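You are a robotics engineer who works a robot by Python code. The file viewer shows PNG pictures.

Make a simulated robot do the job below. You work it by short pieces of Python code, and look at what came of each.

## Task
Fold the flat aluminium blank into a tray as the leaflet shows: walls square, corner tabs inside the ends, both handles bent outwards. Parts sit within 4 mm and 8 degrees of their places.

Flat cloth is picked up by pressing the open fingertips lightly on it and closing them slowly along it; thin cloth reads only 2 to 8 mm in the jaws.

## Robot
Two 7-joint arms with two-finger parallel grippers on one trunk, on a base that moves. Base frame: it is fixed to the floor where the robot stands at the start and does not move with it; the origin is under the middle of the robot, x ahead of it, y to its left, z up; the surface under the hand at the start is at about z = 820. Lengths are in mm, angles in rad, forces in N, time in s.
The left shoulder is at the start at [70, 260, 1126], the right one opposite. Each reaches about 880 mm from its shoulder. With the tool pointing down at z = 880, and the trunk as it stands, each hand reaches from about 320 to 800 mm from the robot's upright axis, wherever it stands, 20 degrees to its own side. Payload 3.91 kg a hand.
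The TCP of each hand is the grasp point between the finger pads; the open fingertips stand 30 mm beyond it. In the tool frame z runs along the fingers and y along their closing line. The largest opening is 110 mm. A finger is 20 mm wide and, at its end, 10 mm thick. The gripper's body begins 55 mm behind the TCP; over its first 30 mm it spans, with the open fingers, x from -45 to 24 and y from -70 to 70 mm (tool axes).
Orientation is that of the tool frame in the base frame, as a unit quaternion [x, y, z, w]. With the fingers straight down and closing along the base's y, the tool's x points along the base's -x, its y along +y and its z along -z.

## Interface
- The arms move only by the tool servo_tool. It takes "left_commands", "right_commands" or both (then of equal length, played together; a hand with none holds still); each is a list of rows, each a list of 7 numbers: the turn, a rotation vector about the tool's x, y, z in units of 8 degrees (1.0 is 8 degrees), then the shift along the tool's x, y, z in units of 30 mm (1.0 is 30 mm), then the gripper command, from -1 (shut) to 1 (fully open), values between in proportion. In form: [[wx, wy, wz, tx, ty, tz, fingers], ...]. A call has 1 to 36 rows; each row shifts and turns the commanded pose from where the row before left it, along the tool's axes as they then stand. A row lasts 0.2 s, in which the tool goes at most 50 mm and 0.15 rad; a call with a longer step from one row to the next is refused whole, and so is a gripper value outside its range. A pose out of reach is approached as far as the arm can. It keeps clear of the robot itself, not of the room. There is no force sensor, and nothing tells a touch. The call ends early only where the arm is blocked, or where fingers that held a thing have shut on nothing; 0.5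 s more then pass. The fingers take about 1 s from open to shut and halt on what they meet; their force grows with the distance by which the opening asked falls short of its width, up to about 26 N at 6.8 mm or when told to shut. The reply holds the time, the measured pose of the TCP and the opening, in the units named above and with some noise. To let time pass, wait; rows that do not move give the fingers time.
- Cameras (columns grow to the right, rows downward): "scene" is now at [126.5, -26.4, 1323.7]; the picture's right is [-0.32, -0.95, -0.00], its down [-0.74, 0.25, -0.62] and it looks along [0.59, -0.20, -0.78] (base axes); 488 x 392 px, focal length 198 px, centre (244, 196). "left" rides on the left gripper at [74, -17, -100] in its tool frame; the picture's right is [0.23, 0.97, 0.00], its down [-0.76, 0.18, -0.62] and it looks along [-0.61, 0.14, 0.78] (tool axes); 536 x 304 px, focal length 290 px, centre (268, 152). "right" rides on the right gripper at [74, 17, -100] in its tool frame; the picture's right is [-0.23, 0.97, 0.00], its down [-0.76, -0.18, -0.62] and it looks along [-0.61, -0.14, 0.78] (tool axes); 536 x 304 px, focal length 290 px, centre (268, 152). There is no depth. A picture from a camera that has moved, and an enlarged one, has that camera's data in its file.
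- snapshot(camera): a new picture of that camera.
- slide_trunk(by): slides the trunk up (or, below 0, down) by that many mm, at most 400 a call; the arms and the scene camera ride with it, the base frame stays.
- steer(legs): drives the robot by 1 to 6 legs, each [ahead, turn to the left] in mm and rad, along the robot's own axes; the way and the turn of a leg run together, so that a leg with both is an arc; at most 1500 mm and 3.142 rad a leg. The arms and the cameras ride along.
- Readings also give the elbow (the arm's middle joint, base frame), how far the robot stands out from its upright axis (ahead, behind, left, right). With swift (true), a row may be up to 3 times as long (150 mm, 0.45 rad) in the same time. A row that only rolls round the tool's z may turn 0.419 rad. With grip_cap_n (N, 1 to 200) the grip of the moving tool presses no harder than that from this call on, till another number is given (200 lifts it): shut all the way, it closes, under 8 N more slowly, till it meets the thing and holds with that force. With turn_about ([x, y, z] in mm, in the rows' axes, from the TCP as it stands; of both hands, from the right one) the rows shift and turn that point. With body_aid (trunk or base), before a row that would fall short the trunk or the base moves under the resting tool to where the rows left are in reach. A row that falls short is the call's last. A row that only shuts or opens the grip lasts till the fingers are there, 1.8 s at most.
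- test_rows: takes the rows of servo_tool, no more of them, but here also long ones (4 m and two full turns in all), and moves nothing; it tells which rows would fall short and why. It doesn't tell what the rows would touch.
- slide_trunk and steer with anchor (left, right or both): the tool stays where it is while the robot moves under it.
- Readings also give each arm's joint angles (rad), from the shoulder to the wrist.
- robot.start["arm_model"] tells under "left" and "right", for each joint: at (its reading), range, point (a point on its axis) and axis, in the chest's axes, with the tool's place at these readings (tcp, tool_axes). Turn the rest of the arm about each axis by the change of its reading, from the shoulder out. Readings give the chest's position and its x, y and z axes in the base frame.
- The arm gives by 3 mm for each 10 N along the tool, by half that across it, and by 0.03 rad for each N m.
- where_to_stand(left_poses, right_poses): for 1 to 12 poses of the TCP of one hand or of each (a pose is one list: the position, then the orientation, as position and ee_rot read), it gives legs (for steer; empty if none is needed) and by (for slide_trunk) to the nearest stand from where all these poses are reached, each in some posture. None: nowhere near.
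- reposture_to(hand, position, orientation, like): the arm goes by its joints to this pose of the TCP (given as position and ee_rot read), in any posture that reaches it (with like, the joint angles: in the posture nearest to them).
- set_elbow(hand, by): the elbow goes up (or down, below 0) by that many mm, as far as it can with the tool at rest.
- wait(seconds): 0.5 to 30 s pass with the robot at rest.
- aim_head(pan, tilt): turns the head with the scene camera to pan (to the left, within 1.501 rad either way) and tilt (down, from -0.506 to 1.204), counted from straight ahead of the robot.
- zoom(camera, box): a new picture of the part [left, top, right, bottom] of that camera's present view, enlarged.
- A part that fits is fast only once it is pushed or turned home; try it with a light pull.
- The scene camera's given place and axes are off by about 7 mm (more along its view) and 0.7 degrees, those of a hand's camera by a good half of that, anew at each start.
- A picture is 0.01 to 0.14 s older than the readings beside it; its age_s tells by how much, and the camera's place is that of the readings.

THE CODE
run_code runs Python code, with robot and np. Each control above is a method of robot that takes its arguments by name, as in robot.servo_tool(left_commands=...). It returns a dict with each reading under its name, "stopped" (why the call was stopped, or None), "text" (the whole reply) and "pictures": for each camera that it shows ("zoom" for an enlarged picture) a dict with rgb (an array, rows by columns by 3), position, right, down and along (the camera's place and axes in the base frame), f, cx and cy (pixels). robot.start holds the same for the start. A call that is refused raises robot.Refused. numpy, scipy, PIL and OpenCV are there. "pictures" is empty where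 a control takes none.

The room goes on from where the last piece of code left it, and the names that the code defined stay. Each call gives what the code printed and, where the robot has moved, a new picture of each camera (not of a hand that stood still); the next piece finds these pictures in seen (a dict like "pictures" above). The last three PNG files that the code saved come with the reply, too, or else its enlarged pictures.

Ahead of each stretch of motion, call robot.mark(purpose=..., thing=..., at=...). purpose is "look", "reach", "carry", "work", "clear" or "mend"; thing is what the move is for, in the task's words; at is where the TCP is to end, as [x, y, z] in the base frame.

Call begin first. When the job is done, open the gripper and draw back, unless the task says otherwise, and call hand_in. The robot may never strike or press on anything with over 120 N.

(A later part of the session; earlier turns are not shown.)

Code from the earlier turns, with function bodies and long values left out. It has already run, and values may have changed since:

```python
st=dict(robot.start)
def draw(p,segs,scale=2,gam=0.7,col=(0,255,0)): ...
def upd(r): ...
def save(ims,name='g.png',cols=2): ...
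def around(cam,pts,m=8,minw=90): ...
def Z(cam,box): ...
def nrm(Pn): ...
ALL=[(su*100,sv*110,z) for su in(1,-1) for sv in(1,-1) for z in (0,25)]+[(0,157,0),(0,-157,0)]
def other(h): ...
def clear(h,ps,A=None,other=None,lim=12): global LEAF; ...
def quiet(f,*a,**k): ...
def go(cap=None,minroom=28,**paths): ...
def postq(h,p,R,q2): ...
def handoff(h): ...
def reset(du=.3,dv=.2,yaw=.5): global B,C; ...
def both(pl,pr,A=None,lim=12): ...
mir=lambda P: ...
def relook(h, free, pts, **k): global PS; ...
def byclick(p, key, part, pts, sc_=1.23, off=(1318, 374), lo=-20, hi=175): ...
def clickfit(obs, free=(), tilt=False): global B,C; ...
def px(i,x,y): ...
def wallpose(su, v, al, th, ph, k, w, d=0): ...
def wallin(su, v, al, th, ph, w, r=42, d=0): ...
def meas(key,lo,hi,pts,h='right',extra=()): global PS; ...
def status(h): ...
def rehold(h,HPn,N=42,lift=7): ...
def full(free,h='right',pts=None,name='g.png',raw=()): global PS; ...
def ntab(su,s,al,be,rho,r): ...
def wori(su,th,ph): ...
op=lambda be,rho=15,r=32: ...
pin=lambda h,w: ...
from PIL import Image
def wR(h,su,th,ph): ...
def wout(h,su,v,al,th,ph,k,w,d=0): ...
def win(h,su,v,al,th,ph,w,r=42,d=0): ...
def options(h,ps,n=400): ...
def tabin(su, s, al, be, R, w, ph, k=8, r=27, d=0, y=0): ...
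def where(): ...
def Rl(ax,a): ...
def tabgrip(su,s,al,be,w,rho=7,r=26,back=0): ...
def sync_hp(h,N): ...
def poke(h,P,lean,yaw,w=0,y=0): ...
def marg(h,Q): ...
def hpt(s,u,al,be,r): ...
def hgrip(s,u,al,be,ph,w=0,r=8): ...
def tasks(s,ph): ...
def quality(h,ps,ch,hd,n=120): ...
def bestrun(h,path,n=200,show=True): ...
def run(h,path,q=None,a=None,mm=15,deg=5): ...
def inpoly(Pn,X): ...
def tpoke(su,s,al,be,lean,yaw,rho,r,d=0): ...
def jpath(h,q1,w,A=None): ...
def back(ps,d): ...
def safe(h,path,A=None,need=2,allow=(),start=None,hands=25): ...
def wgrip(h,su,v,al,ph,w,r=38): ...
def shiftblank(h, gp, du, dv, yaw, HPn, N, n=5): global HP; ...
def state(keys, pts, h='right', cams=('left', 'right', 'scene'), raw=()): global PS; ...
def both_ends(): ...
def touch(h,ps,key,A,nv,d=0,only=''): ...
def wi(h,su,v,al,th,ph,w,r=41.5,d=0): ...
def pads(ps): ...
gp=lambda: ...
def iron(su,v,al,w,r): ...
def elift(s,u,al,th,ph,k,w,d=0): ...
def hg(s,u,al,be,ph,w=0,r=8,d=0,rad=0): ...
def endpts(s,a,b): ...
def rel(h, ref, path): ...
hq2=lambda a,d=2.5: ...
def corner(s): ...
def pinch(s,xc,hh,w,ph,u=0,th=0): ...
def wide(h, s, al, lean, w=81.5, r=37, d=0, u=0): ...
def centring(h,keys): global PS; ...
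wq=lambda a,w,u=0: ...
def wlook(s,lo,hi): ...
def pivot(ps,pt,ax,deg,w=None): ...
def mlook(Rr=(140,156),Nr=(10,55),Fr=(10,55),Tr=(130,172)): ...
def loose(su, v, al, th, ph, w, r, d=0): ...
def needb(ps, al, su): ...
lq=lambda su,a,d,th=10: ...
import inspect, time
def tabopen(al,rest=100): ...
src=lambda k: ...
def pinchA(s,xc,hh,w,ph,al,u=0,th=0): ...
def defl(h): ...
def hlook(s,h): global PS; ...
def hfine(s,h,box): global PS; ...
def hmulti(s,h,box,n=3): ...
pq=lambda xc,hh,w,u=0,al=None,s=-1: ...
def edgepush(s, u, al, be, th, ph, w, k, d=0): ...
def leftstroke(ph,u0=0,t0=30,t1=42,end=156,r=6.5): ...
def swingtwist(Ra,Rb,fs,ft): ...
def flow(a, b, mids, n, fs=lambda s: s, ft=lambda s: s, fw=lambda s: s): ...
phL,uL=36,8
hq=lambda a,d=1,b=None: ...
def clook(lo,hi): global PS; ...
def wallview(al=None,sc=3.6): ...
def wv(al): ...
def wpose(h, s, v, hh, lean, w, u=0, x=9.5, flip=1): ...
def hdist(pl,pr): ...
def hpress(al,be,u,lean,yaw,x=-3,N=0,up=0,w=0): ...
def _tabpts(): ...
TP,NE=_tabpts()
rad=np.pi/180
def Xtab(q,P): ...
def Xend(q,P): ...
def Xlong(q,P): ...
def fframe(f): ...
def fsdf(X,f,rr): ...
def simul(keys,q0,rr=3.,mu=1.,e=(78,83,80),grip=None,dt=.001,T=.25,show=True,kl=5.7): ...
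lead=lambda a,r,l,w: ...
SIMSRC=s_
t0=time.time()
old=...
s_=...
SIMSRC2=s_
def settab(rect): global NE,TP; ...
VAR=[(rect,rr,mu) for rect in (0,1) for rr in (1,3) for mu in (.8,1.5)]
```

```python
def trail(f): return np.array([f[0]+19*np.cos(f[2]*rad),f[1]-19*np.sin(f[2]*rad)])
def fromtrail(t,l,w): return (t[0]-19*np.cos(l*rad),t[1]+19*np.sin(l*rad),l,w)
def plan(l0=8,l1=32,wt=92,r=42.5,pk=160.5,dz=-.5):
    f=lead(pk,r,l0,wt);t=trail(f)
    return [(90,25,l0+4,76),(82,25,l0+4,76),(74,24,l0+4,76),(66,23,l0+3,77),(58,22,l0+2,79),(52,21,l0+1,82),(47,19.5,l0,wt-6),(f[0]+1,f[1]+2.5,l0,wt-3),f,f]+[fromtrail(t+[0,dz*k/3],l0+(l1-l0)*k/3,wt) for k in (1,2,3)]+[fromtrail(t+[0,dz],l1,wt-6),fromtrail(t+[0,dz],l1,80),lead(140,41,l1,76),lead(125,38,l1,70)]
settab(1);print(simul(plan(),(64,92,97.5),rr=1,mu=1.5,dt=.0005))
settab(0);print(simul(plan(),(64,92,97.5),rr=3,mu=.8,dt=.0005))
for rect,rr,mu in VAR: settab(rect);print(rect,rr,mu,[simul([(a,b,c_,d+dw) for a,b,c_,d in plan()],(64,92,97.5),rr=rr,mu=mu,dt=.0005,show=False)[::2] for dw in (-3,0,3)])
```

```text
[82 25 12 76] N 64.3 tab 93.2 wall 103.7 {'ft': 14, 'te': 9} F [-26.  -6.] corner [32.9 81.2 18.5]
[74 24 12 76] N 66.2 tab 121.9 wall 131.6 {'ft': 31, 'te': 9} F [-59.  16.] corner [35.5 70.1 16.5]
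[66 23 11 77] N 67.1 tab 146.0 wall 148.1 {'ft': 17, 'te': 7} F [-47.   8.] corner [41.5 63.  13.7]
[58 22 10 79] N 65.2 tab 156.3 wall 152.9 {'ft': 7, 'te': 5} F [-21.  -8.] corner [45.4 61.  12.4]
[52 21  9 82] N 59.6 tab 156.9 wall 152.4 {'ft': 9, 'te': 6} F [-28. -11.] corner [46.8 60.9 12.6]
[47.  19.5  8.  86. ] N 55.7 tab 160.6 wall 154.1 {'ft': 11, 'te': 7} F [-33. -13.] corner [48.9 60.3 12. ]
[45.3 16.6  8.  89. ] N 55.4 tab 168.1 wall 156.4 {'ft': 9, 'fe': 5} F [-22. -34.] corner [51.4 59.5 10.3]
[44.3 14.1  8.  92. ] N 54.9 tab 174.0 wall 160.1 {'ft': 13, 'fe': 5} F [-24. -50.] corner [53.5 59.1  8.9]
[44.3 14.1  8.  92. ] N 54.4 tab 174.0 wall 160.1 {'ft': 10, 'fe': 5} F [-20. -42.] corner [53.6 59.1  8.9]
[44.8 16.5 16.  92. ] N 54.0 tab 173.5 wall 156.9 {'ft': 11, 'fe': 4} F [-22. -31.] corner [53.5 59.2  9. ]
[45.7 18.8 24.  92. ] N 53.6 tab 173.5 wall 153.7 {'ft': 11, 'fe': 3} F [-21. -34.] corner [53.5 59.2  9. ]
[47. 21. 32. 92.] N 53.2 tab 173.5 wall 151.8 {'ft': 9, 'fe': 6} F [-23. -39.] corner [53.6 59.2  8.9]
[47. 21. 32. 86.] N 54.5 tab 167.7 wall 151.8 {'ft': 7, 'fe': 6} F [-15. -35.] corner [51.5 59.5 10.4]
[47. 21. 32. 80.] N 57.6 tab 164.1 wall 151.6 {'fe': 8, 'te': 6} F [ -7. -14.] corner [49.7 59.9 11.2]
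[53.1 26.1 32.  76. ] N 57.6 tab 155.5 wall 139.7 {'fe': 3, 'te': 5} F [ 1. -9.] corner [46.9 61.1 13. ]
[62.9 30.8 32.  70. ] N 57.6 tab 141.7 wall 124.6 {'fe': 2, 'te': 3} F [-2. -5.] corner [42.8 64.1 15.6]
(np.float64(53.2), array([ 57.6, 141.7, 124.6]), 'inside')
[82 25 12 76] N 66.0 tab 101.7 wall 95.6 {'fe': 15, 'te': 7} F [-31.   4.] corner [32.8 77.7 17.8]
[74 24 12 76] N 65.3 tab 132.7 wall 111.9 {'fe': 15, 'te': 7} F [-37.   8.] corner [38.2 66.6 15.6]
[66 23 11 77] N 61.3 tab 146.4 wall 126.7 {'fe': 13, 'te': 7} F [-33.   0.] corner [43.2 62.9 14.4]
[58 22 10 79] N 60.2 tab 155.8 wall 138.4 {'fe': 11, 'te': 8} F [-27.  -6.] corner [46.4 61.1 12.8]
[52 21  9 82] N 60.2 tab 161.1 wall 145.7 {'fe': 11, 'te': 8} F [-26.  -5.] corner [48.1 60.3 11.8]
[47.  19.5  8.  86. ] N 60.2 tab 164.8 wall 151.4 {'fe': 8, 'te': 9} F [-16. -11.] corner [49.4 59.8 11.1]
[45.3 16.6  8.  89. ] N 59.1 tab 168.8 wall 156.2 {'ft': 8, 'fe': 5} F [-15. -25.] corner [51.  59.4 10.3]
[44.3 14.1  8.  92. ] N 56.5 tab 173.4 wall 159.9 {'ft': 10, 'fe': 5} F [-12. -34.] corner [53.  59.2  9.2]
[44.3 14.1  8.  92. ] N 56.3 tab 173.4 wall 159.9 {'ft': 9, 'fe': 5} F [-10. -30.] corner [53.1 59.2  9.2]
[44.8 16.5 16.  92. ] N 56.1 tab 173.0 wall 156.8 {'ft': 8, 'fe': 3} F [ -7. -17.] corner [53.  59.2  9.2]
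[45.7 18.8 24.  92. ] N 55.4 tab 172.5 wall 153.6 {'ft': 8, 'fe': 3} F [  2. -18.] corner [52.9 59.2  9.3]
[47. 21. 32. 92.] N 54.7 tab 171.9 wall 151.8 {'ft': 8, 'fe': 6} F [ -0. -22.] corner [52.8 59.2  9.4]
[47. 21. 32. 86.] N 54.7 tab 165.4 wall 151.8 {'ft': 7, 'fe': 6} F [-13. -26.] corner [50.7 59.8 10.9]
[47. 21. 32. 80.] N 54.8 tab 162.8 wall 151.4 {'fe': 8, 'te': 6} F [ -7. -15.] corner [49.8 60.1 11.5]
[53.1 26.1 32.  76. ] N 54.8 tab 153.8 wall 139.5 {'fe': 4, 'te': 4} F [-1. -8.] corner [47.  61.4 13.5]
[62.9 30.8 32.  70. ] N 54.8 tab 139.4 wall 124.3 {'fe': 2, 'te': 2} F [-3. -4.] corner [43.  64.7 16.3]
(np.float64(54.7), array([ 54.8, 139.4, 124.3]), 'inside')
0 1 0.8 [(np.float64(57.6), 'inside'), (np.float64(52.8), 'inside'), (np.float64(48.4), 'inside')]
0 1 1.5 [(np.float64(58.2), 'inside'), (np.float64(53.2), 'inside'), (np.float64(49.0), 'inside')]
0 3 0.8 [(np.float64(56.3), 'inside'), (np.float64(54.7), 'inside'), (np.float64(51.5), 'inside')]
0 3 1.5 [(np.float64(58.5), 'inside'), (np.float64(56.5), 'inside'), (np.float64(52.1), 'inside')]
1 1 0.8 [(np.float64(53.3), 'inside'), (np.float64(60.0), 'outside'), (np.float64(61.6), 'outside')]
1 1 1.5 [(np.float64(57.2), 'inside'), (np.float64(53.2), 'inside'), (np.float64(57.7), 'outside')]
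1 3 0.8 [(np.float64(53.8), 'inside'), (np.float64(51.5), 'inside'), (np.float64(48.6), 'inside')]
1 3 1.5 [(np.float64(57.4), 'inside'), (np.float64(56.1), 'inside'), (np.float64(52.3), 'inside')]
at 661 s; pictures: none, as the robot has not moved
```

```python
def plan(l0=8,l1=30,wt=90,r=42.5,pk=160.5,dz=-.3,w0=58,h0=19):
    f=lead(pk,r,l0,wt);t=trail(f)
    return [(88,h0,l0+4,w0),(82,h0,l0+4,w0),(78,h0,l0+4,w0+.5),(74,h0,l0+4,w0+3),(70,h0,l0+3,w0+7),(66,h0,l0+3,w0+13),(62,h0,l0+2,76),(57,h0,l0+2,79),(52,h0,l0+1,82),(47,18,l0,wt-5),(f[0]+1,f[1]+2,l0,wt-2),f,f]+[fromtrail(t+[0,dz*k/3],l0+(l1-l0)*k/3,wt) for k in (1,2,3)]+[fromtrail(t+[0,dz],l1,wt-5),fromtrail(t+[0,dz],l1,80),lead(140,41,l1,76),lead(125,38,l1,70)]
settab(1);print(simul(plan(),(64,92,103),rr=1,mu=1.5,dt=.0005))
settab(0);print(simul(plan(),(64,92,103),rr=3,mu=.8,dt=.0005))
for rect,rr,mu in VAR: settab(rect);print(rect,rr,mu,[tuple(map(str,simul([(a,b,c_,d+dw) for a,b,c_,d in plan()],(64,92,103),rr=rr,mu=mu,dt=.0005,show=False)[::2])) for dw in (-3,0,3)])
```

```text
[82 19 12 58] N 64.4 tab 93.1 wall 103.8 {'ft': 8, 'te': 8} F [-15.   1.] corner [32.9 81.2 18.5]
[78.  19.  12.  58.5] N 64.5 tab 104.0 wall 114.2 {'ft': 14, 'te': 6} F [-27.   9.] corner [33.5 76.8 18.2]
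[74 19 12 61] N 64.0 tab 115.7 wall 125.5 {'ft': 16, 'te': 7} F [-35.  15.] corner [35.1 72.3 17.6]
[70 19 11 65] N 62.9 tab 127.7 wall 135.1 {'ft': 16, 'te': 7} F [-43.  25.] corner [37.8 68.1 16.7]
[66 19 11 71] N 59.9 tab 139.0 wall 142.0 {'ft': 17, 'te': 7} F [-48.  15.] corner [41.4 64.8 15.7]
[62 19 10 76] N 57.1 tab 148.5 wall 147.4 {'ft': 10, 'te': 7} F [-33.   1.] corner [44.9 62.5 14.4]
[57 19 10 79] N 55.1 tab 151.9 wall 149.1 {'ft': 9, 'te': 7} F [-29.  -7.] corner [46.4 61.8 13.9]
[52 19  9 82] N 53.4 tab 154.8 wall 150.7 {'ft': 10, 'te': 7} F [-30.  -6.] corner [47.7 61.2 13.3]
[47 18  8 85] N 53.1 tab 160.2 wall 153.9 {'ft': 9, 'fe': 2, 'te': 5} F [-33.  -8.] corner [49.4 60.4 12.1]
[45.3 16.1  8.  88. ] N 53.1 tab 166.5 wall 157.0 {'ft': 8, 'fe': 5} F [-31. -22.] corner [51.4 59.7 10.6]
[44.3 14.1  8.  90. ] N 53.1 tab 171.4 wall 160.1 {'ft': 9, 'fe': 5} F [-24. -36.] corner [53.  59.3  9.4]
[44.3 14.1  8.  90. ] N 53.1 tab 171.5 wall 160.1 {'ft': 9, 'fe': 5} F [-23. -34.] corner [53.  59.3  9.4]
[44.8 16.4 15.3 90. ] N 53.1 tab 170.9 wall 157.1 {'ft': 8, 'fe': 4} F [-26. -17.] corner [52.8 59.3  9.6]
[45.6 18.6 22.7 90. ] N 53.1 tab 170.9 wall 154.1 {'ft': 9, 'fe': 3} F [-19. -18.] corner [52.8 59.3  9.6]
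[46.6 20.7 30.  90. ] N 53.1 tab 170.9 wall 151.5 {'ft': 10, 'fe': 6} F [-23. -23.] corner [52.8 59.3  9.6]
[46.6 20.7 30.  85. ] N 55.2 tab 166.8 wall 151.5 {'ft': 6, 'fe': 6} F [-14. -31.] corner [51.1 59.6 10.6]
[46.6 20.7 30.  80. ] N 58.2 tab 164.1 wall 151.3 {'fe': 8, 'te': 7} F [ -8. -13.] corner [49.5 59.9 11.2]
[53.1 26.1 30.  76. ] N 58.2 tab 155.8 wall 139.6 {'fe': 3, 'te': 5} F [ 1. -9.] corner [46.8 61.1 12.9]
[62.9 30.8 30.  70. ] N 58.2 tab 142.2 wall 124.6 {'fe': 2, 'te': 3} F [-2. -5.] corner [42.8 63.9 15.4]
(np.float64(53.1), array([ 58.2, 142.2, 124.6]), 'inside')
[82 19 12 58] N 64.0 tab 93.7 wall 109.5 {'ft': 9, 'te': 14} F [-17.  -1.] corner [33.  81.  18.6]
[78.  19.  12.  58.5] N 64.1 tab 104.1 wall 118.1 {'ft': 10, 'te': 15} F [-22.  10.] corner [33.6 76.8 18.3]
[74 19 12 61] N 64.0 tab 114.8 wall 125.9 {'ft': 12, 'te': 16} F [-27.  15.] corner [35.  72.6 17.7]
[70 19 11 65] N 62.9 tab 126.1 wall 132.9 {'ft': 13, 'te': 16} F [-30.  11.] corner [37.4 68.7 16.9]
[66 19 11 71] N 60.4 tab 137.4 wall 141.0 {'ft': 12, 'te': 9} F [-28.   4.] corner [40.9 65.2 15.9]
[62 19 10 76] N 57.7 tab 146.2 wall 146.1 {'ft': 12, 'te': 7} F [-28.  -6.] corner [44.1 63.  14.8]
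[57 19 10 79] N 53.0 tab 148.0 wall 146.5 {'ft': 11, 'te': 7} F [-19. -12.] corner [45.8 62.6 14.8]
[52 19  9 82] N 51.2 tab 151.3 wall 148.8 {'ft': 8, 'fe': 3, 'te': 4} F [-20. -10.] corner [47.3 61.9 14.2]
[47 18  8 85] N 51.2 tab 157.0 wall 153.4 {'ft': 7, 'fe': 5} F [-23. -12.] corner [48.9 60.9 12.9]
[45.3 16.1  8.  88. ] N 51.2 tab 163.2 wall 156.9 {'ft': 8, 'fe': 5} F [-18. -21.] corner [50.8 60.  11.4]
[44.3 14.1  8.  90. ] N 51.2 tab 168.3 wall 159.9 {'ft': 8, 'fe': 5} F [-12. -29.] corner [52.3 59.5 10.1]
[44.3 14.1  8.  90. ] N 51.2 tab 168.4 wall 159.9 {'ft': 8, 'fe': 5} F [-11. -27.] corner [52.3 59.5 10.1]
[44.8 16.4 15.3 90. ] N 51.2 tab 167.9 wall 157.0 {'ft': 6, 'fe': 3} F [ -9. -11.] corner [52.2 59.5 10.2]
[45.6 18.6 22.7 90. ] N 51.2 tab 167.4 wall 154.0 {'ft': 7, 'fe': 3} F [-1. -7.] corner [52.  59.6 10.3]
[46.6 20.7 30.  90. ] N 51.2 tab 167.2 wall 151.5 {'ft': 7, 'fe': 5} F [ -5. -12.] corner [52.  59.6 10.4]
[46.6 20.7 30.  85. ] N 52.7 tab 163.0 wall 151.5 {'ft': 7, 'fe': 5} F [-13. -25.] corner [50.3 60.  11.5]
[46.6 20.7 30.  80. ] N 53.4 tab 162.1 wall 151.2 {'fe': 8, 'te': 6} F [ -8. -14.] corner [49.9 60.1 11.7]
[53.1 26.1 30.  76. ] N 53.5 tab 153.0 wall 139.5 {'fe': 4, 'te': 4} F [-1. -8.] corner [47.1 61.6 13.7]
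[62.9 30.8 30.  70. ] N 53.5 tab 138.5 wall 124.3 {'fe': 2, 'te': 2} F [-3. -4.] corner [43.2 64.9 16.6]
(np.float64(51.2), array([ 53.5, 138.5, 124.3]), 'inside')
0 1 0.8 [('52.5', 'inside'), ('49.9', 'inside'), ('47.4', 'inside')]
0 1 1.5 [('53.5', 'inside'), ('52.4', 'inside'), ('50.5', 'inside')]
0 3 0.8 [('53.7', 'inside'), ('51.2', 'inside'), ('48.6', 'inside')]
0 3 1.5 [('54.3', 'inside'), ('53.4', 'inside'), ('51.4', 'inside')]
1 1 0.8 [('51.8', 'inside'), ('49.7', 'inside'), ('46.8', 'inside')]
1 1 1.5 [('54.3', 'inside'), ('53.1', 'inside'), ('51.1', 'inside')]
1 3 0.8 [('52.7', 'inside'), ('50.5', 'inside'), ('48.4', 'inside')]
1 3 1.5 [('54.1', 'inside'), ('53.3', 'inside'), ('51.5', 'inside')]
at 661 s; pictures: none, as the robot has not moved
```

```python
def plan2(hs,ws,l0=8,l1=30,wt=89,r=41.5,pk=160.5,dz=-.3):
    f=lead(pk,r,l0,wt);t=trail(f);vs=(88,82,78,74,70,66,62,57,52,48)
    return [(v,h_,l0+4*(v-48)/40,w) for v,h_,w in zip(vs,hs,ws)]+[f,f]+[fromtrail(t+[0,dz*k/3],l0+(l1-l0)*k/3,wt) for k in (1,2,3)]+[fromtrail(t+[0,dz],l1,wt-5),fromtrail(t+[0,dz],l1,80),lead(140,41,l1,76),lead(125,38,l1,70)]
cands={'a':plan2([16]*8+[15.5,14.5],[60,60,60,62,65,69,74,78,82,86]),
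       'b':plan2([17,17,17,16,15,14,14,14,14,14],[62,62,62,64,67,71,75,80,84,87]),
       'c':plan2([17,17,17,16,15,14,14,14,14,14],[70,70,70,70,70,72,75,80,84,87]),
       'd':plan2([14]*10,[66,66,66,66,67,70,74,79,84,87])}
for k,pl in cands.items():
    out=[]
    for rect,rr,mu in VAR: settab(rect);r_=simul(pl,(64,92,103),rr=rr,mu=mu,dt=.0005,show=False);out.append('%.0f%s'%(r_[0],r_[2][0]))
    print(k,out)
settab(1);print(simul(cands['c'],(64,92,103),rr=1,mu=1.5,dt=.0005))
settab(0);print(simul(cands['c'],(64,92,103),rr=3,mu=.8,dt=.0005))
```

```text
a ['53i', '55i', '52i', '52i', '53i', '55i', '53i', '52i']
b ['55i', '56i', '52i', '52i', '55i', '56i', '53i', '53i']
c ['55i', '56i', '53i', '53i', '55i', '56i', '53i', '53i']
d ['54i', '56i', '52i', '52i', '53i', '55i', '53i', '52i']
[82.  17.  11.4 70. ] N 64.4 tab 93.7 wall 104.1 {'ft': 13, 'te': 9} F [-25.   1.] corner [32.9 81.  18.5]
[78. 17. 11. 70.] N 65.6 tab 108.8 wall 119.5 {'ft': 22, 'te': 7} F [-43. -20.] corner [33.6 74.9 17.6]
[74.  16.  10.6 70. ] N 69.5 tab 125.0 wall 135.6 {'ft': 30, 'te': 8} F [-41. -45.] corner [35.2 69.  15.5]
[70.  15.  10.2 70. ] N 71.1 tab 140.0 wall 146.1 {'ft': 20, 'te': 7} F [-42. -18.] corner [38.7 64.5 13.7]
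[66.  14.   9.8 72. ] N 74.7 tab 153.4 wall 153.4 {'ft': 22, 'te': 8} F [-57. -27.] corner [42.2 61.5 11.8]
[62.  14.   9.4 75. ] N 72.7 tab 161.5 wall 155.9 {'ft': 14, 'te': 8} F [-45. -17.] corner [45.6 60.2 11.1]
[57.  14.   8.9 80. ] N 65.1 tab 165.5 wall 156.8 {'ft': 11, 'te': 6} F [-33.  -8.] corner [48.6 59.7 10.9]
[52.  14.   8.4 84. ] N 59.8 tab 168.0 wall 155.8 {'ft': 7, 'fe': 6} F [-42.  -7.] corner [50.6 59.5 10.4]
[48. 14.  8. 87.] N 59.1 tab 171.4 wall 158.3 {'ft': 8, 'fe': 5} F [-40.  -9.] corner [51.9 59.3  9.7]
[45.2 13.8  8.  89. ] N 57.8 tab 173.3 wall 160.1 {'ft': 10, 'fe': 5} F [-45. -12.] corner [52.8 59.2  9.3]
[45.2 13.8  8.  89. ] N 57.6 tab 173.3 wall 160.1 {'ft': 9, 'fe': 4} F [-41. -12.] corner [52.8 59.2  9.2]
[45.7 16.  15.3 89. ] N 57.5 tab 172.6 wall 157.0 {'ft': 9, 'fe': 4} F [-32.   3.] corner [52.6 59.2  9.4]
[46.5 18.2 22.7 89. ] N 56.6 tab 171.9 wall 153.9 {'ft': 10, 'fe': 3} F [-28.   1.] corner [52.5 59.2  9.5]
[47.6 20.3 30.  89. ] N 56.0 tab 171.8 wall 151.1 {'ft': 8, 'fe': 6} F [-23. -13.] corner [52.6 59.2  9.5]
[47.6 20.3 30.  84. ] N 56.9 tab 166.4 wall 151.1 {'ft': 8, 'fe': 6} F [-16. -36.] corner [50.6 59.7 10.7]
[47.6 20.3 30.  80. ] N 58.3 tab 163.9 wall 150.9 {'fe': 8, 'te': 7} F [ -8. -14.] corner [49.5 59.9 11.3]
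[53.1 26.1 30.  76. ] N 58.3 tab 155.9 wall 139.6 {'fe': 3, 'te': 5} F [-2. -7.] corner [46.8 61.  12.9]
[62.9 30.8 30.  70. ] N 58.3 tab 142.2 wall 124.6 {'fe': 2, 'te': 3} F [-2. -5.] corner [42.8 63.9 15.4]
(np.float64(56.0), array([ 58.3, 142.2, 124.6]), 'inside')
[82.  17.  11.4 70. ] N 64.1 tab 94.5 wall 109.8 {'ft': 14, 'te': 15} F [-27.  -2.] corner [33.1 80.7 18.6]
[78. 17. 11. 70.] N 65.1 tab 108.7 wall 121.7 {'ft': 16, 'te': 16} F [-36.  19.] corner [33.8 74.9 17.8]
[74.  16.  10.6 70. ] N 68.2 tab 123.7 wall 133.3 {'ft': 19, 'te': 14} F [-48.   7.] corner [35.3 69.5 15.9]
[70.  15.  10.2 70. ] N 69.2 tab 136.3 wall 143.2 {'ft': 18, 'te': 8} F [-46.  -9.] corner [38.1 65.5 14.5]
[66.  14.   9.8 72. ] N 68.2 tab 147.1 wall 148.9 {'ft': 17, 'te': 8} F [-39. -16.] corner [41.6 62.8 13.4]
[62.  14.   9.4 75. ] N 64.1 tab 153.9 wall 151.4 {'ft': 14, 'te': 7} F [-33. -10.] corner [44.8 61.4 12.8]
[57.  14.   8.9 80. ] N 57.6 tab 159.2 wall 153.4 {'ft': 12, 'te': 7} F [-21. -11.] corner [48.1 60.5 12.2]
[52.  14.   8.4 84. ] N 54.7 tab 163.2 wall 155.7 {'ft': 7, 'fe': 6} F [-24. -13.] corner [50.  60.  11.4]
[48. 14.  8. 87.] N 54.7 tab 166.9 wall 158.1 {'ft': 8, 'fe': 5} F [-25. -11.] corner [51.2 59.6 10.6]
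[45.2 13.8  8.  89. ] N 54.7 tab 169.7 wall 159.9 {'ft': 8, 'fe': 5} F [-23. -15.] corner [52.1 59.4  9.9]
[45.2 13.8  8.  89. ] N 54.7 tab 169.7 wall 159.9 {'ft': 8, 'fe': 5} F [-22. -15.] corner [52.1 59.4  9.9]
[45.7 16.  15.3 89. ] N 54.7 tab 169.1 wall 156.9 {'ft': 7, 'fe': 3} F [-10.  -3.] corner [51.9 59.4 10.1]
[46.5 18.2 22.7 89. ] N 53.9 tab 168.0 wall 153.9 {'ft': 7, 'fe': 3} F [-5. -5.] corner [51.7 59.5 10.3]
[47.6 20.3 30.  89. ] N 52.6 tab 167.0 wall 151.1 {'ft': 8, 'fe': 6} F [ -4. -12.] corner [51.6 59.6 10.5]
[47.6 20.3 30.  84. ] N 53.5 tab 162.4 wall 151.0 {'ft': 5, 'fe': 6, 'te': 2} F [-11. -22.] corner [50.  60.1 11.6]
[47.6 20.3 30.  80. ] N 53.5 tab 161.8 wall 150.8 {'fe': 8, 'te': 6} F [ -8. -14.] corner [49.8 60.2 11.7]
[53.1 26.1 30.  76. ] N 53.6 tab 153.1 wall 139.5 {'fe': 4, 'te': 4} F [-3. -7.] corner [47.1 61.6 13.7]
[62.9 30.8 30.  70. ] N 53.6 tab 138.5 wall 124.3 {'fe': 2, 'te': 2} F [-3. -4.] corner [43.2 64.9 16.6]
(np.float64(52.6), array([ 53.6, 138.5, 124.3]), 'inside')
at 661 s; pictures: none, as the robot has not moved
```

```python
z0=[Z('right',[330,0,536,215]),Z('scene',[205,180,275,236])]
upd(robot.wait(seconds=3))
z1=[Z('right',[330,0,536,215]),Z('scene',[205,180,275,236])]
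o=full(('N','F','NL','FL'),'left',list(ALL));im0=np.array(Image.open('g.png'))[:375]
save([im0,np.hstack([draw(z0[0],[],1)[:300],draw(z1[0],[],1)[:300],draw(z0[1],[],.85)[:300],draw(z1[1],[],.85)[:300]])],'g.png',1)
```

```text
fit n=170 rms 0.59 shift [ 0.11  0.   -0.05  0.   -0.   -0.02] {'N': '60.3+-0.3', 'F': '59.9+-0.8', 'NL': '92.6+-0.7', 'FL': '94.9+-1.3'}
   left 36 [-0.23  0.25 -0.12  0.12  0.08  0.07]
   right 62 [-0.08  1.17 -0.21  0.02  0.   -0.08]
   scene 72 [ 0.02  0.05  0.01 -0.02  0.05 -0.03]
   from start [ 7.57 -1.9  -0.35] -0.62
left true tip - commanded [[-2.06  1.51  1.93]]
at 664 s; pictures: scene, g.png
```

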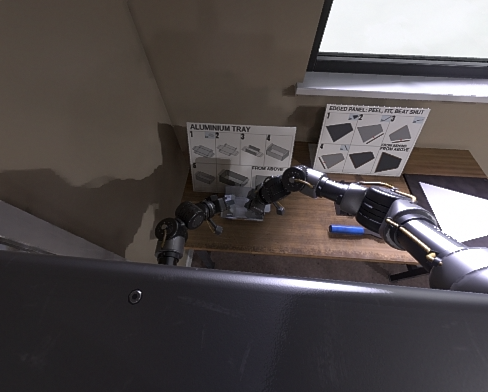

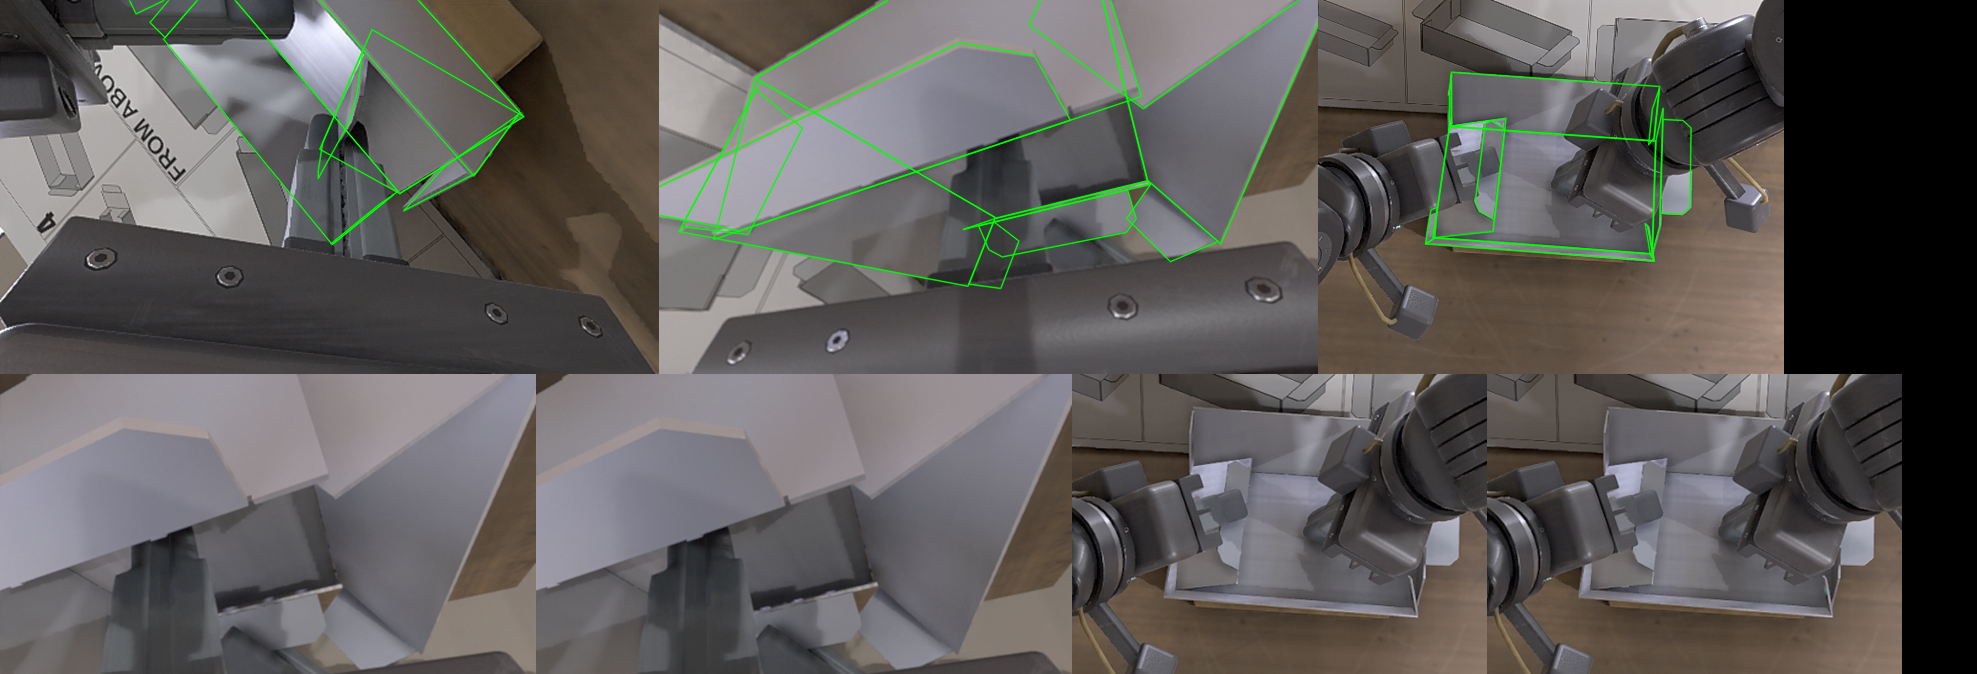

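```python
nom=[hq(a,d) for a,d in ((153,2),(146,1.5),(138,1),(129,.7),(120,.4),(112,0),(105,0))]
pL=rel('left',hq(158.1,2.5),nom)
robot.mark(purpose='mend',thing='left corner tabs: get them back inside the end wall',at=pL[-1][0].tolist())
go(left=pL);upd(robot.wait(seconds=.7))
o=state({'L':(98,112),'hL':(50,66),'N':(56,72),'F':(56,72),'NL':(86,98)},ALL,'left',raw=('left','right','scene'));defl('left');print(st['left_joint angles'])
```

```text
scan L [(105.0, 0.916)]
scan hL [(58.0, 0.629), (54.0, 0.548)]
scan N [(58.0, 0.496), (66.0, 0.345)]
scan F [(57.0, 0.584), (65.0, 0.437)]
scan NL [(96.0, 0.374), (94.0, 0.369), (89.0, 0.339)]
(array([ 7.7, -2.1, -0.3]), -0.7) {'L': 105.3, 'hL': 57.3, 'N': 58.5, 'F': 57.3, 'NL': 104.3} hand off [-1.43 -0.01 -1.09] t None
left tip read-cmd: blank axes [-1.5 -0.4 -0.1] tool axes [ 1.4 -0.2 -0.6] turn [0.2 0.1 0.3] w 0.2 0 chest [-0.003, 0.0001, 1.0] -0.3792 [1.7, 1.1, -0.393]
[-0.019, -0.106, 0.251, 1.705, -1.019, -0.775, 1.025]
at 667 s; pictures: scene, left, g.png
```

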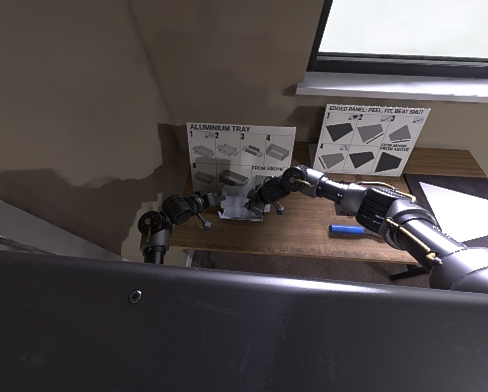

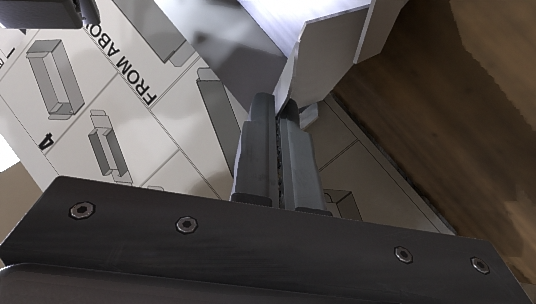

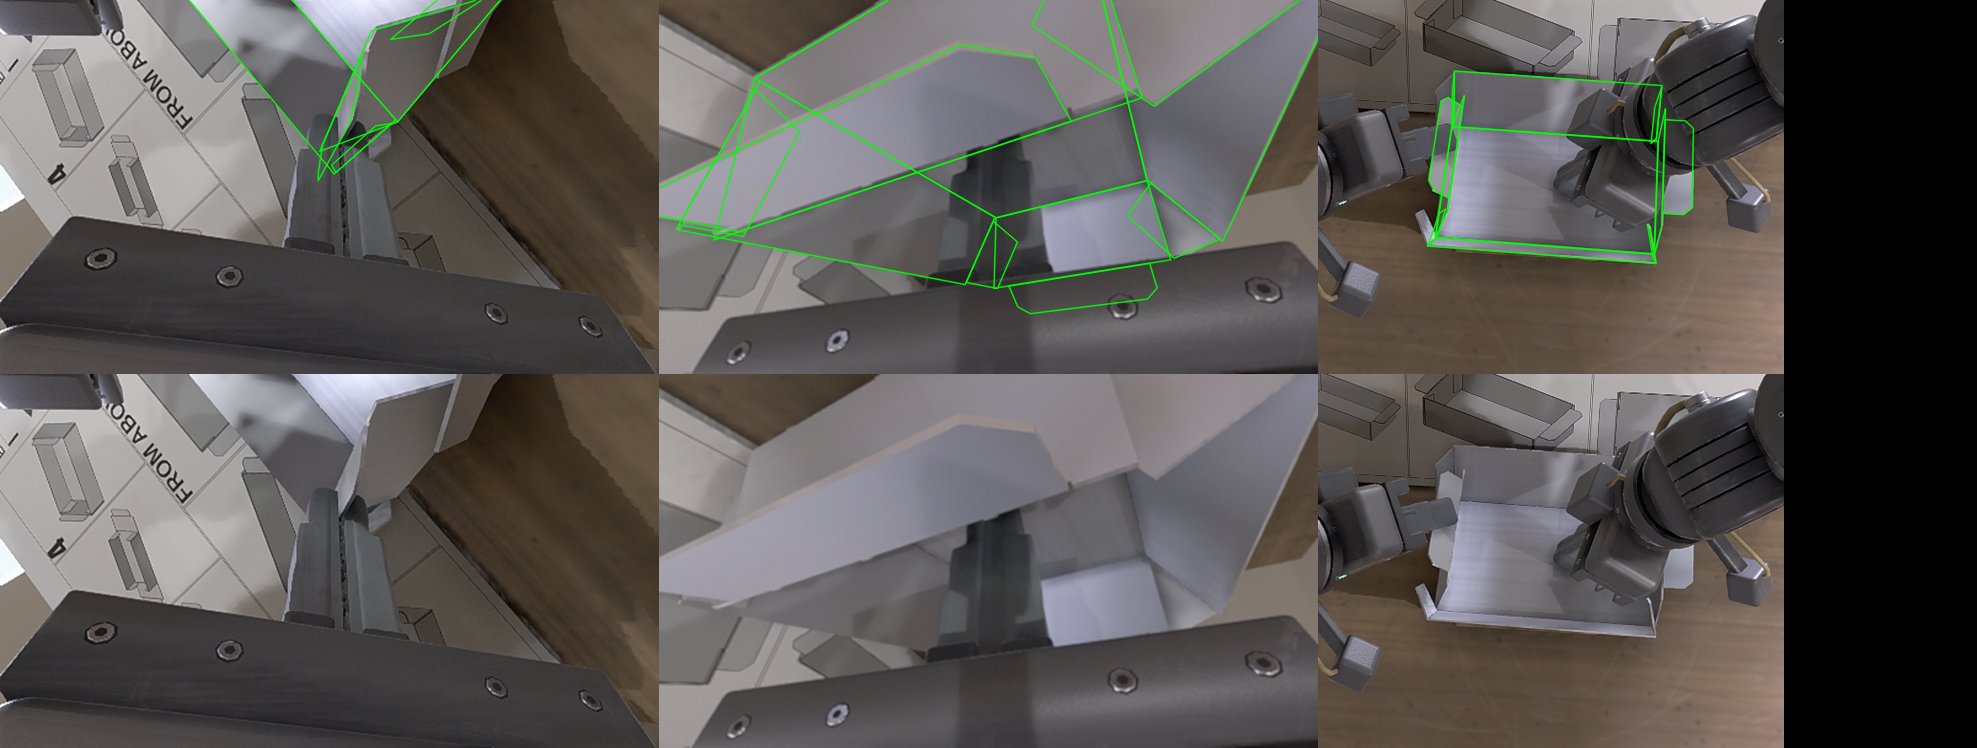

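```python
o=state({'NL':(30,75),'FL':(30,75),'L':(100,110),'N':(52,66),'F':(52,66)},endpts(1,105,57),'left',raw=());im0=np.array(Image.open('g.png'))[:375]
ims=[draw(Z('left',[260,0,460,113]),[],1.7,gam=.6),draw(around('scene',endpts(1,105,57),4,50),[],1.33,gam=.6)]
save([im0,np.hstack([i[:515] for i in ims])],'g.png',1)
```

```text
scan NL [(65.0, 0.598), (60.0, 0.474), (39.0, 0.219)]
scan FL [(65.0, 0.314), (62.0, 0.285), (73.0, 0.244)]
scan L [(105.0, 0.741)]
scan N [(58.0, 0.582)]
scan F [(56.0, 0.415)]
(array([ 7.4, -1.8, -0.3]), -0.9) {'NL': 64.4, 'FL': 64.8, 'L': 105.6, 'N': 58.3, 'F': 57.5} hand off [-1.23  0.12 -1.15] t None
at 667 s; pictures: g.png
```

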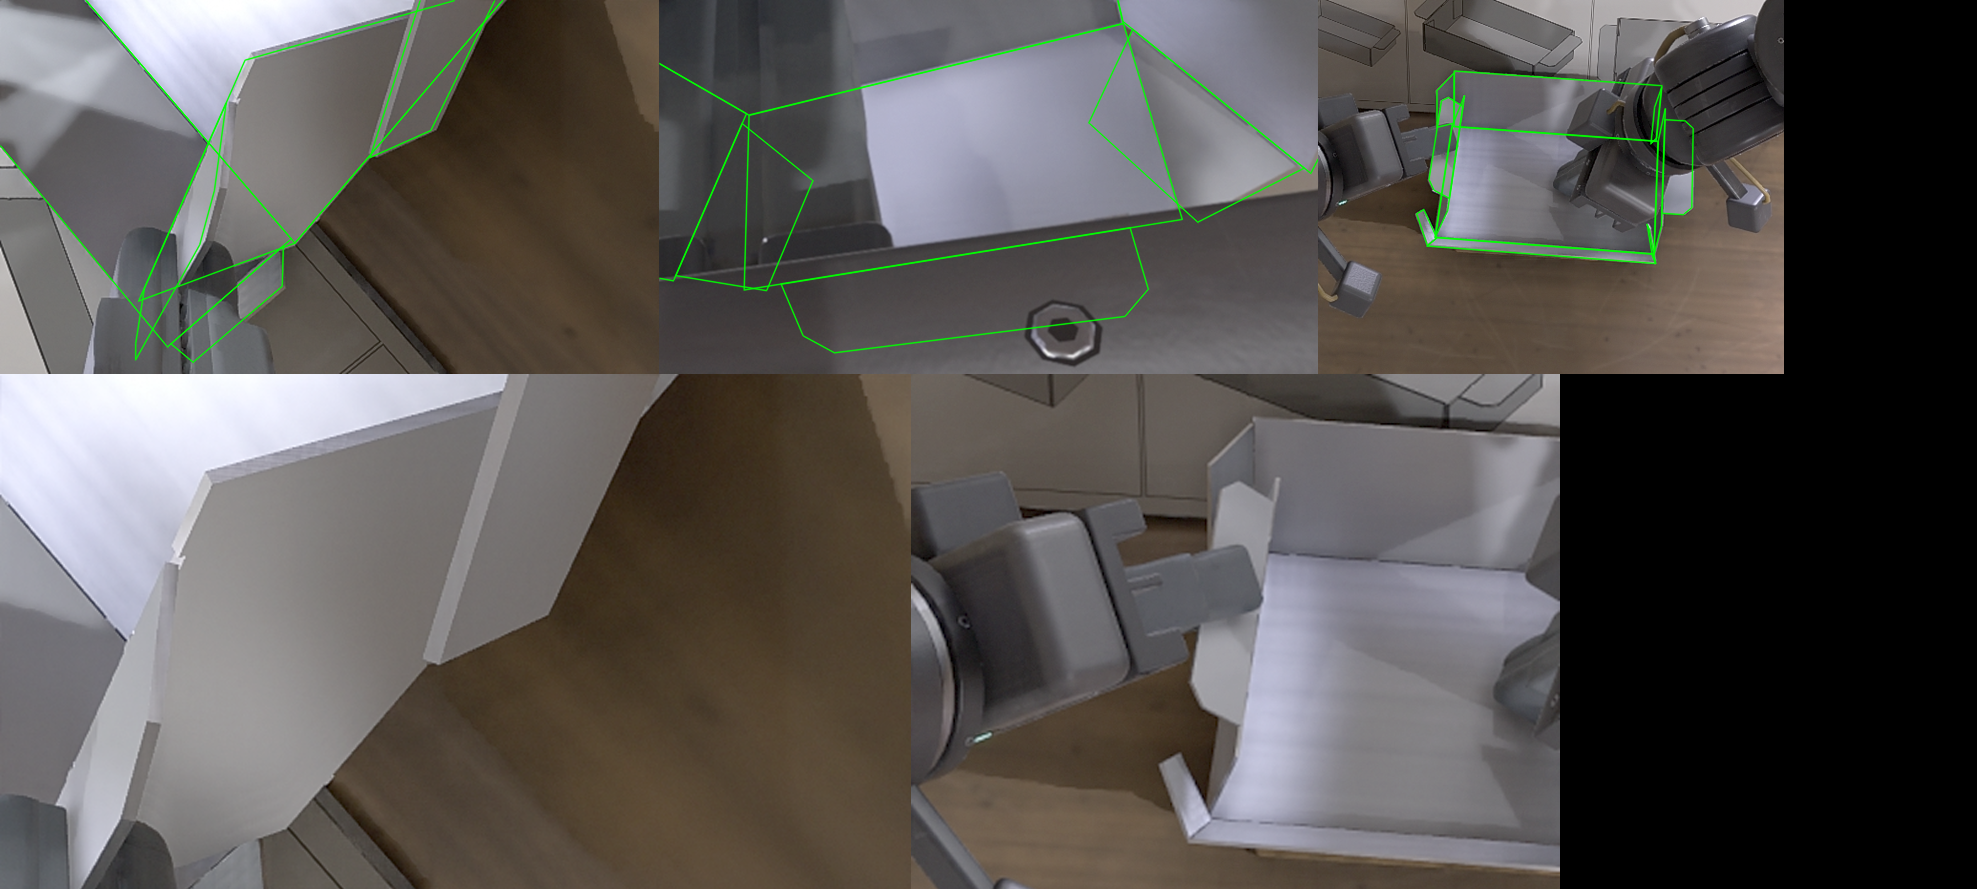

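```python
s_=SIMSRC2
old_block=s_[s_.index("            al=q[2]*rad"):s_.index("            M[1]-=100")]
new_block='''            al=q[2]*rad;Y=XT[:NE];cp=np.stack([np.minimum(Y[:,0],hw),np.clip((Y[:,1]-84.1)*np.cos(al)+(Y[:,2]+.75)*np.sin(al),0,50)],1);D=Y-Xend(q,cp);d=np.linalg.norm(D,axis=1)
            for nm,i in (('root',d[:70].argmin()),('te',70+d[70:].argmin())):
                if d[i]<1.4:
                    x,J=jac(Xtab,TP[i]);y,J2=jac(Xend,cp[i]);kf=14 if nm=='root' else 1;F=force(nm,kf*(d[i]-1.4),D[i]/d[i],kf*((x-Xtab(qp,TP[i]))-(y-Xend(qp,cp[i]))),.35);M+=(J-J2)@F
                else: S.pop(nm,None)
            Mw=M[2]
'''
s_=s_.replace(old_block,new_block).replace("kl=3.4,lim=173","kl=5.7,lim=173,hw=49.4").replace("e[0]=min(e[0],q[0]+32)","e=np.minimum(e,q+33);e[1:]=np.maximum(e[1:],.49*q[1:])").replace("'F',(2*Ff[1:]).round()","'F',(2*Ff[1:]).round(),'Mw',round(2*Mw)")
exec(s_);SIMSRC3=s_;settab(0)
for kl in (5.7,):
    print(simul([(a,) for a in (80,90,100,107,114,120,128,138,146,152,154,156,157.6,157.6,157.6,157.6,157.6,146,135,125,115,105.6,105.6,95,85,75,65,55,45,35,28,22,16,16,30,46)],(67,80,80),grip=1,kl=kl,e=(78,42,0),dt=.0005))
```

```text
[90] N 67.0 tab 89.1 wall 90.0 {'root': 3, 'te': 4} F [0. 0.] Mw -427 corner [32.  82.9 17.7]
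[100] N 68.4 tab 113.5 wall 100.0 {'te': 11} F [0. 0.] Mw -1293 corner [33.4 73.1 16.6]
[107] N 68.2 tab 128.4 wall 107.0 {'root': 2, 'te': 9} F [0. 0.] Mw -1107 corner [36.3 67.9 15.5]
[114] N 65.8 tab 137.0 wall 114.0 {'root': 38, 'te': 6} F [0. 0.] Mw -1056 corner [39.2 65.3 15. ]
[120] N 63.2 tab 142.2 wall 120.0 {'root': 61, 'te': 3} F [0. 0.] Mw -1033 corner [41.4 63.9 14.8]
[128] N 60.4 tab 149.8 wall 128.0 {'root': 66} F [0. 0.] Mw -970 corner [44.4 62.2 13.9]
[138] N 59.2 tab 159.3 wall 138.0 {'root': 42} F [0. 0.] Mw -794 corner [47.7 60.5 12.2]
[146] N 59.2 tab 164.6 wall 146.0 {'root': 24} F [0. 0.] Mw -687 corner [49.5 59.8 11.1]
[152] N 59.2 tab 167.2 wall 152.0 {'root': 13, 'te': 1} F [0. 0.] Mw -584 corner [50.4 59.6 10.6]
[154] N 59.2 tab 167.2 wall 154.0 {'root': 0, 'te': 6} F [0. 0.] Mw -578 corner [50.4 59.6 10.6]
[156] N 59.2 tab 167.2 wall 156.0 {'te': 7} F [0. 0.] Mw -347 corner [50.4 59.6 10.6]
[157.6] N 63.5 tab 125.1 wall 157.6 {} F [0. 0.] Mw -362 corner [37.  69.  16.9]
[157.6] N 65.7 tab 104.8 wall 157.6 {} F [0. 0.] Mw -362 corner [33.1 76.5 17.8]
[157.6] N 66.5 tab 97.3 wall 157.6 {} F [0. 0.] Mw -362 corner [32.3 79.5 17.8]
[157.6] N 66.8 tab 94.6 wall 157.6 {} F [0. 0.] Mw -362 corner [32.1 80.6 17.8]
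[157.6] N 66.9 tab 93.6 wall 157.6 {} F [0. 0.] Mw -362 corner [32.1 81.  17.7]
[146] N 67.0 tab 93.2 wall 146.0 {} F [0. 0.] Mw -310 corner [32.1 81.2 17.7]
[135] N 67.0 tab 93.1 wall 135.0 {} F [0. 0.] Mw -260 corner [32.  81.2 17.7]
[125] N 67.0 tab 78.4 wall 125.0 {'root': 103} F [0. 0.] Mw 517 corner [32.5 87.2 17.5]
[115] N 63.5 tab 57.9 wall 115.0 {'root': 104} F [0. 0.] Mw 501 corner [36.4 95.  17.2]
[105.6] N 59.8 tab 46.8 wall 105.6 {'root': 79} F [0. 0.] Mw 335 corner [40.  98.6 16.6]
[105.6] N 59.8 tab 45.5 wall 105.6 {'root': 68} F [0. 0.] Mw 251 corner [40.3 99.  16.4]
[95] N 58.6 tab 36.2 wall 95.0 {'root': 59} F [0. 0.] Mw 222 corner [ 43.1 101.5  15.1]
[85] N 58.6 tab 28.5 wall 85.0 {'root': 43} F [0. 0.] Mw 150 corner [ 45.4 103.2  13.7]
[75] N 58.6 tab 23.4 wall 75.0 {'root': 31} F [0. 0.] Mw 166 corner [ 47.  104.1  12.7]
[65] N 58.6 tab 20.0 wall 65.0 {'root': 23} F [0. 0.] Mw 190 corner [ 48.1 104.6  12.1]
[55] N 58.6 tab 17.3 wall 55.0 {'root': 17} F [0. 0.] Mw 198 corner [ 49.  104.9  11.5]
[45] N 58.6 tab 15.2 wall 45.0 {'root': 12} F [0. 0.] Mw 238 corner [ 49.7 105.2  11.1]
[35] N 58.6 tab 13.3 wall 35.0 {'root': 7, 'te': 0} F [0. 0.] Mw 246 corner [ 50.4 105.4  10.7]
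[28] N 59.3 tab 12.1 wall 28.0 {'te': 4} F [0. 0.] Mw 234 corner [ 50.6 105.5  10.5]
[22] N 63.1 tab 22.3 wall 22.0 {} F [0. 0.] Mw 149 corner [ 46.3 104.2  12.3]
[16] N 65.6 tab 29.8 wall 16.0 {} F [0. 0.] Mw 149 corner [ 43.3 102.9  13.3]
[16] N 66.5 tab 32.5 wall 16.0 {} F [0. 0.] Mw 149 corner [ 42.2 102.3  13.6]
[30] N 66.8 tab 33.5 wall 30.0 {} F [0. 0.] Mw 86 corner [ 41.8 102.1  13.6]
[46] N 66.9 tab 48.2 wall 46.0 {'te': 6} F [0. 0.] Mw -260 corner [37.6 98.2 15.4]
(np.float64(58.6), array([66.9, 48.2, 46. ]), 'inside')
at 667 s; pictures: none, as the robot has not moved
```

```python
hr_=lambda a,d=0:hg(1,uL,a,a-48,phL,r=6.5,d=d,rad=.3)
seq=((98,-.3),(90,-.6),(82,-.8),(74,-1),(66,-1),(58,-1.2))
nom=[hr_(a,d) for a,d in seq];rest_=[hr_(a,-1.5) for a in (50,42,34,27,21,16)]
for a,b in ((90,40),(74,25),(58,18),(34,13),(16,35)): print(a,{k:v for k,v in clear('left',hr_(a),{'L':a,'hL':a-48,'NL':b,'FL':b},other('left'),lim=15).items() if not k.endswith('hL')})
print(run('left',nom+rest_))
pL=rel('left',hq(105,0),nom);go(left=pL)
o=state({'L':(52,66),'hL':(4,22),'NL':(10,35),'FL':(10,35),'N':(48,66),'F':(48,66)},endpts(1,58,10),'left',raw=('left','right','scene'));defl('left');defl('right')
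```

```text
90 {'tip+1:L': 5.2, 'tip-1:L': 5.2}
74 {'tip+1:L': 5.2, 'tip-1:L': 5.2}
58 {'tip+1:L': 5.2, 'tip-1:L': 5.2}
34 {'tip+1:L': 5.2, 'tip-1:L': 5.2}
16 {'tip+1:L': 5.2, 'tip-1:L': 5.2}
(0.31, 32.0, array([ 0.01,  0.01,  0.33,  1.55, -1.07, -0.64,  0.99]))
scan L [(57.0, 0.816)]
scan hL [(13.0, 0.684), (9.0, 0.592), (16.0, 0.571)]
scan NL [(32.0, 0.384), (27.0, 0.325), (21.0, 0.31)]
scan FL [(22.0, 0.362), (12.0, 0.341), (30.0, 0.325)]
scan N [(57.0, 0.397)]
scan F [(57.0, 0.393), (62.0, 0.377)]
(array([ 7.4, -0.6, -0.3]), -0.6) {'L': 56.4, 'hL': 5.2, 'NL': 25.4, 'FL': 24.4, 'N': 58.2, 'F': 58.2} hand off [-0.63  1.53 -1.25] t None
left tip read-cmd: blank axes [-0.9  1.4 -0.4] tool axes [ 0.3  1.3 -1.1] turn [0.2 0.1 0.3] w 0.3 0 chest [-0.0025, 0.0001, 1.0] -0.3792 [1.7, 1.1, -0.393]
right tip read-cmd: blank axes [ 0.6 -1.4 11.2] tool axes [ -4.2  -0.9 -10.5] turn [ 0.7 -0.2 -0.3] w 0.0 0.0 chest [-0.0025, 0.0001, 1.0] -0.3792 [1.7, 1.1, -0.393]
at 668 s; pictures: scene, left, g.png
```

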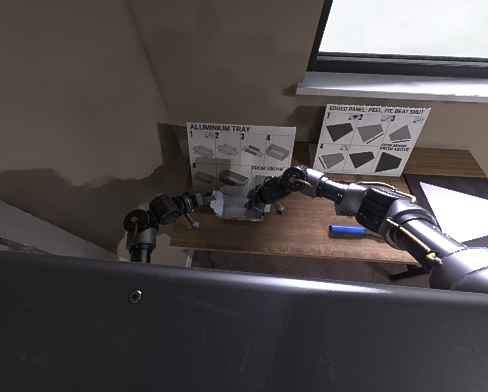

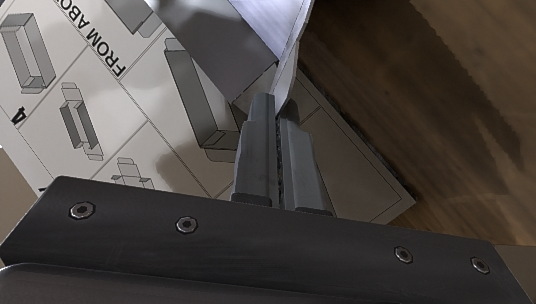

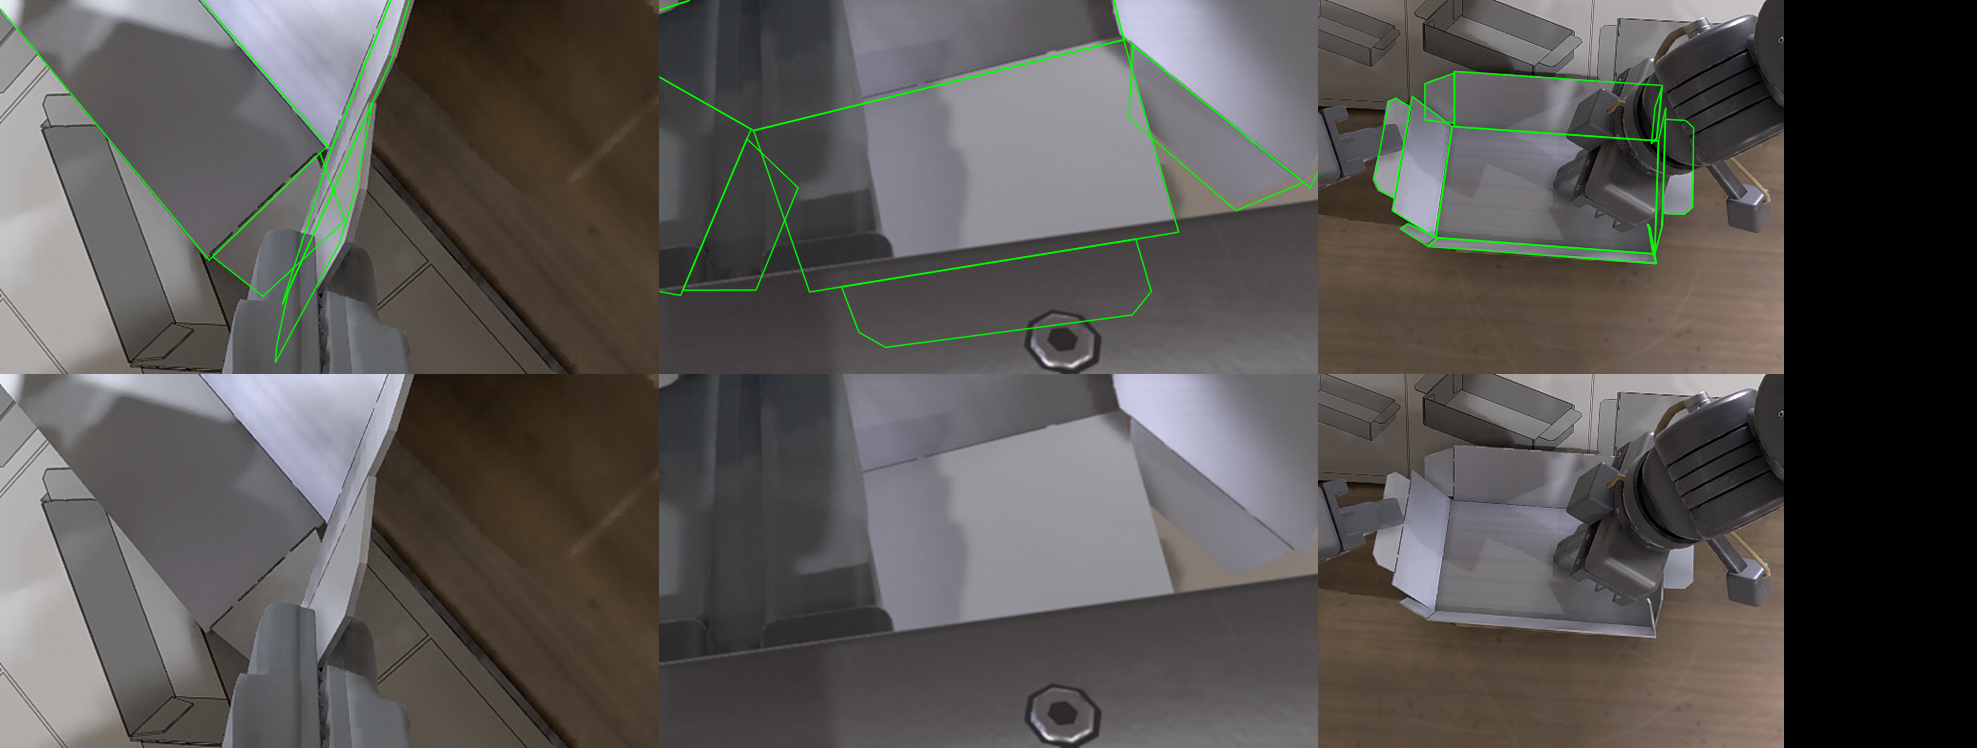

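```python
nom=[hr_(a,-1.2) for a in (50,42,34,27,21)]
pL=rel('left',hr_(58,-1.2),nom);print(st['left_joint angles'],run('left',pL))
go(left=pL);upd(robot.wait(seconds=.8))
o=state({'L':(14,28),'hL':(-34,-18),'NL':(10,50),'FL':(10,50),'N':(52,72),'F':(52,72)},endpts(1,20,-20),'left',raw=('left','right','scene'));defl('left');print(st['left_joint angles'])
```

```text
[-0.005, -0.026, 0.302, 1.676, -1.101, -0.707, 1.084] (0.37, 33.0, array([-0.  ,  0.  ,  0.32,  1.58, -1.06, -0.65,  1.  ]))
scan L [(21.0, 0.669)]
scan hL [(-26.0, 0.662), (-30.0, 0.607)]
scan NL [(12.0, 0.28), (40.0, 0.237), (38.0, 0.233)]
scan FL [(33.0, 0.15), (29.0, 0.148), (15.0, 0.135)]
scan N [(66.0, 0.627), (58.0, 0.226)]
scan F [(64.0, 0.415), (56.0, 0.323)]
(array([ 7.2, -2. , -0.3]), -0.9) {'L': 18.0, 'hL': -33.0, 'NL': 44.6, 'FL': 46.3, 'N': 67.0, 'F': 66.9} hand off [-0.53  1.34 -1.49] t None
left tip read-cmd: blank axes [-0.4  1.1 -0.5] tool axes [ 0.1  1.1 -0.5] turn [-0.   0.1  0.2] w 0.3 0 chest [-0.0026, 0.0001, 1.0] -0.3792 [1.7, 1.1, -0.393]
[-0.005, 0.009, 0.318, 1.576, -1.066, -0.639, 1.004]
at 671 s; pictures: scene, left, g.png
```

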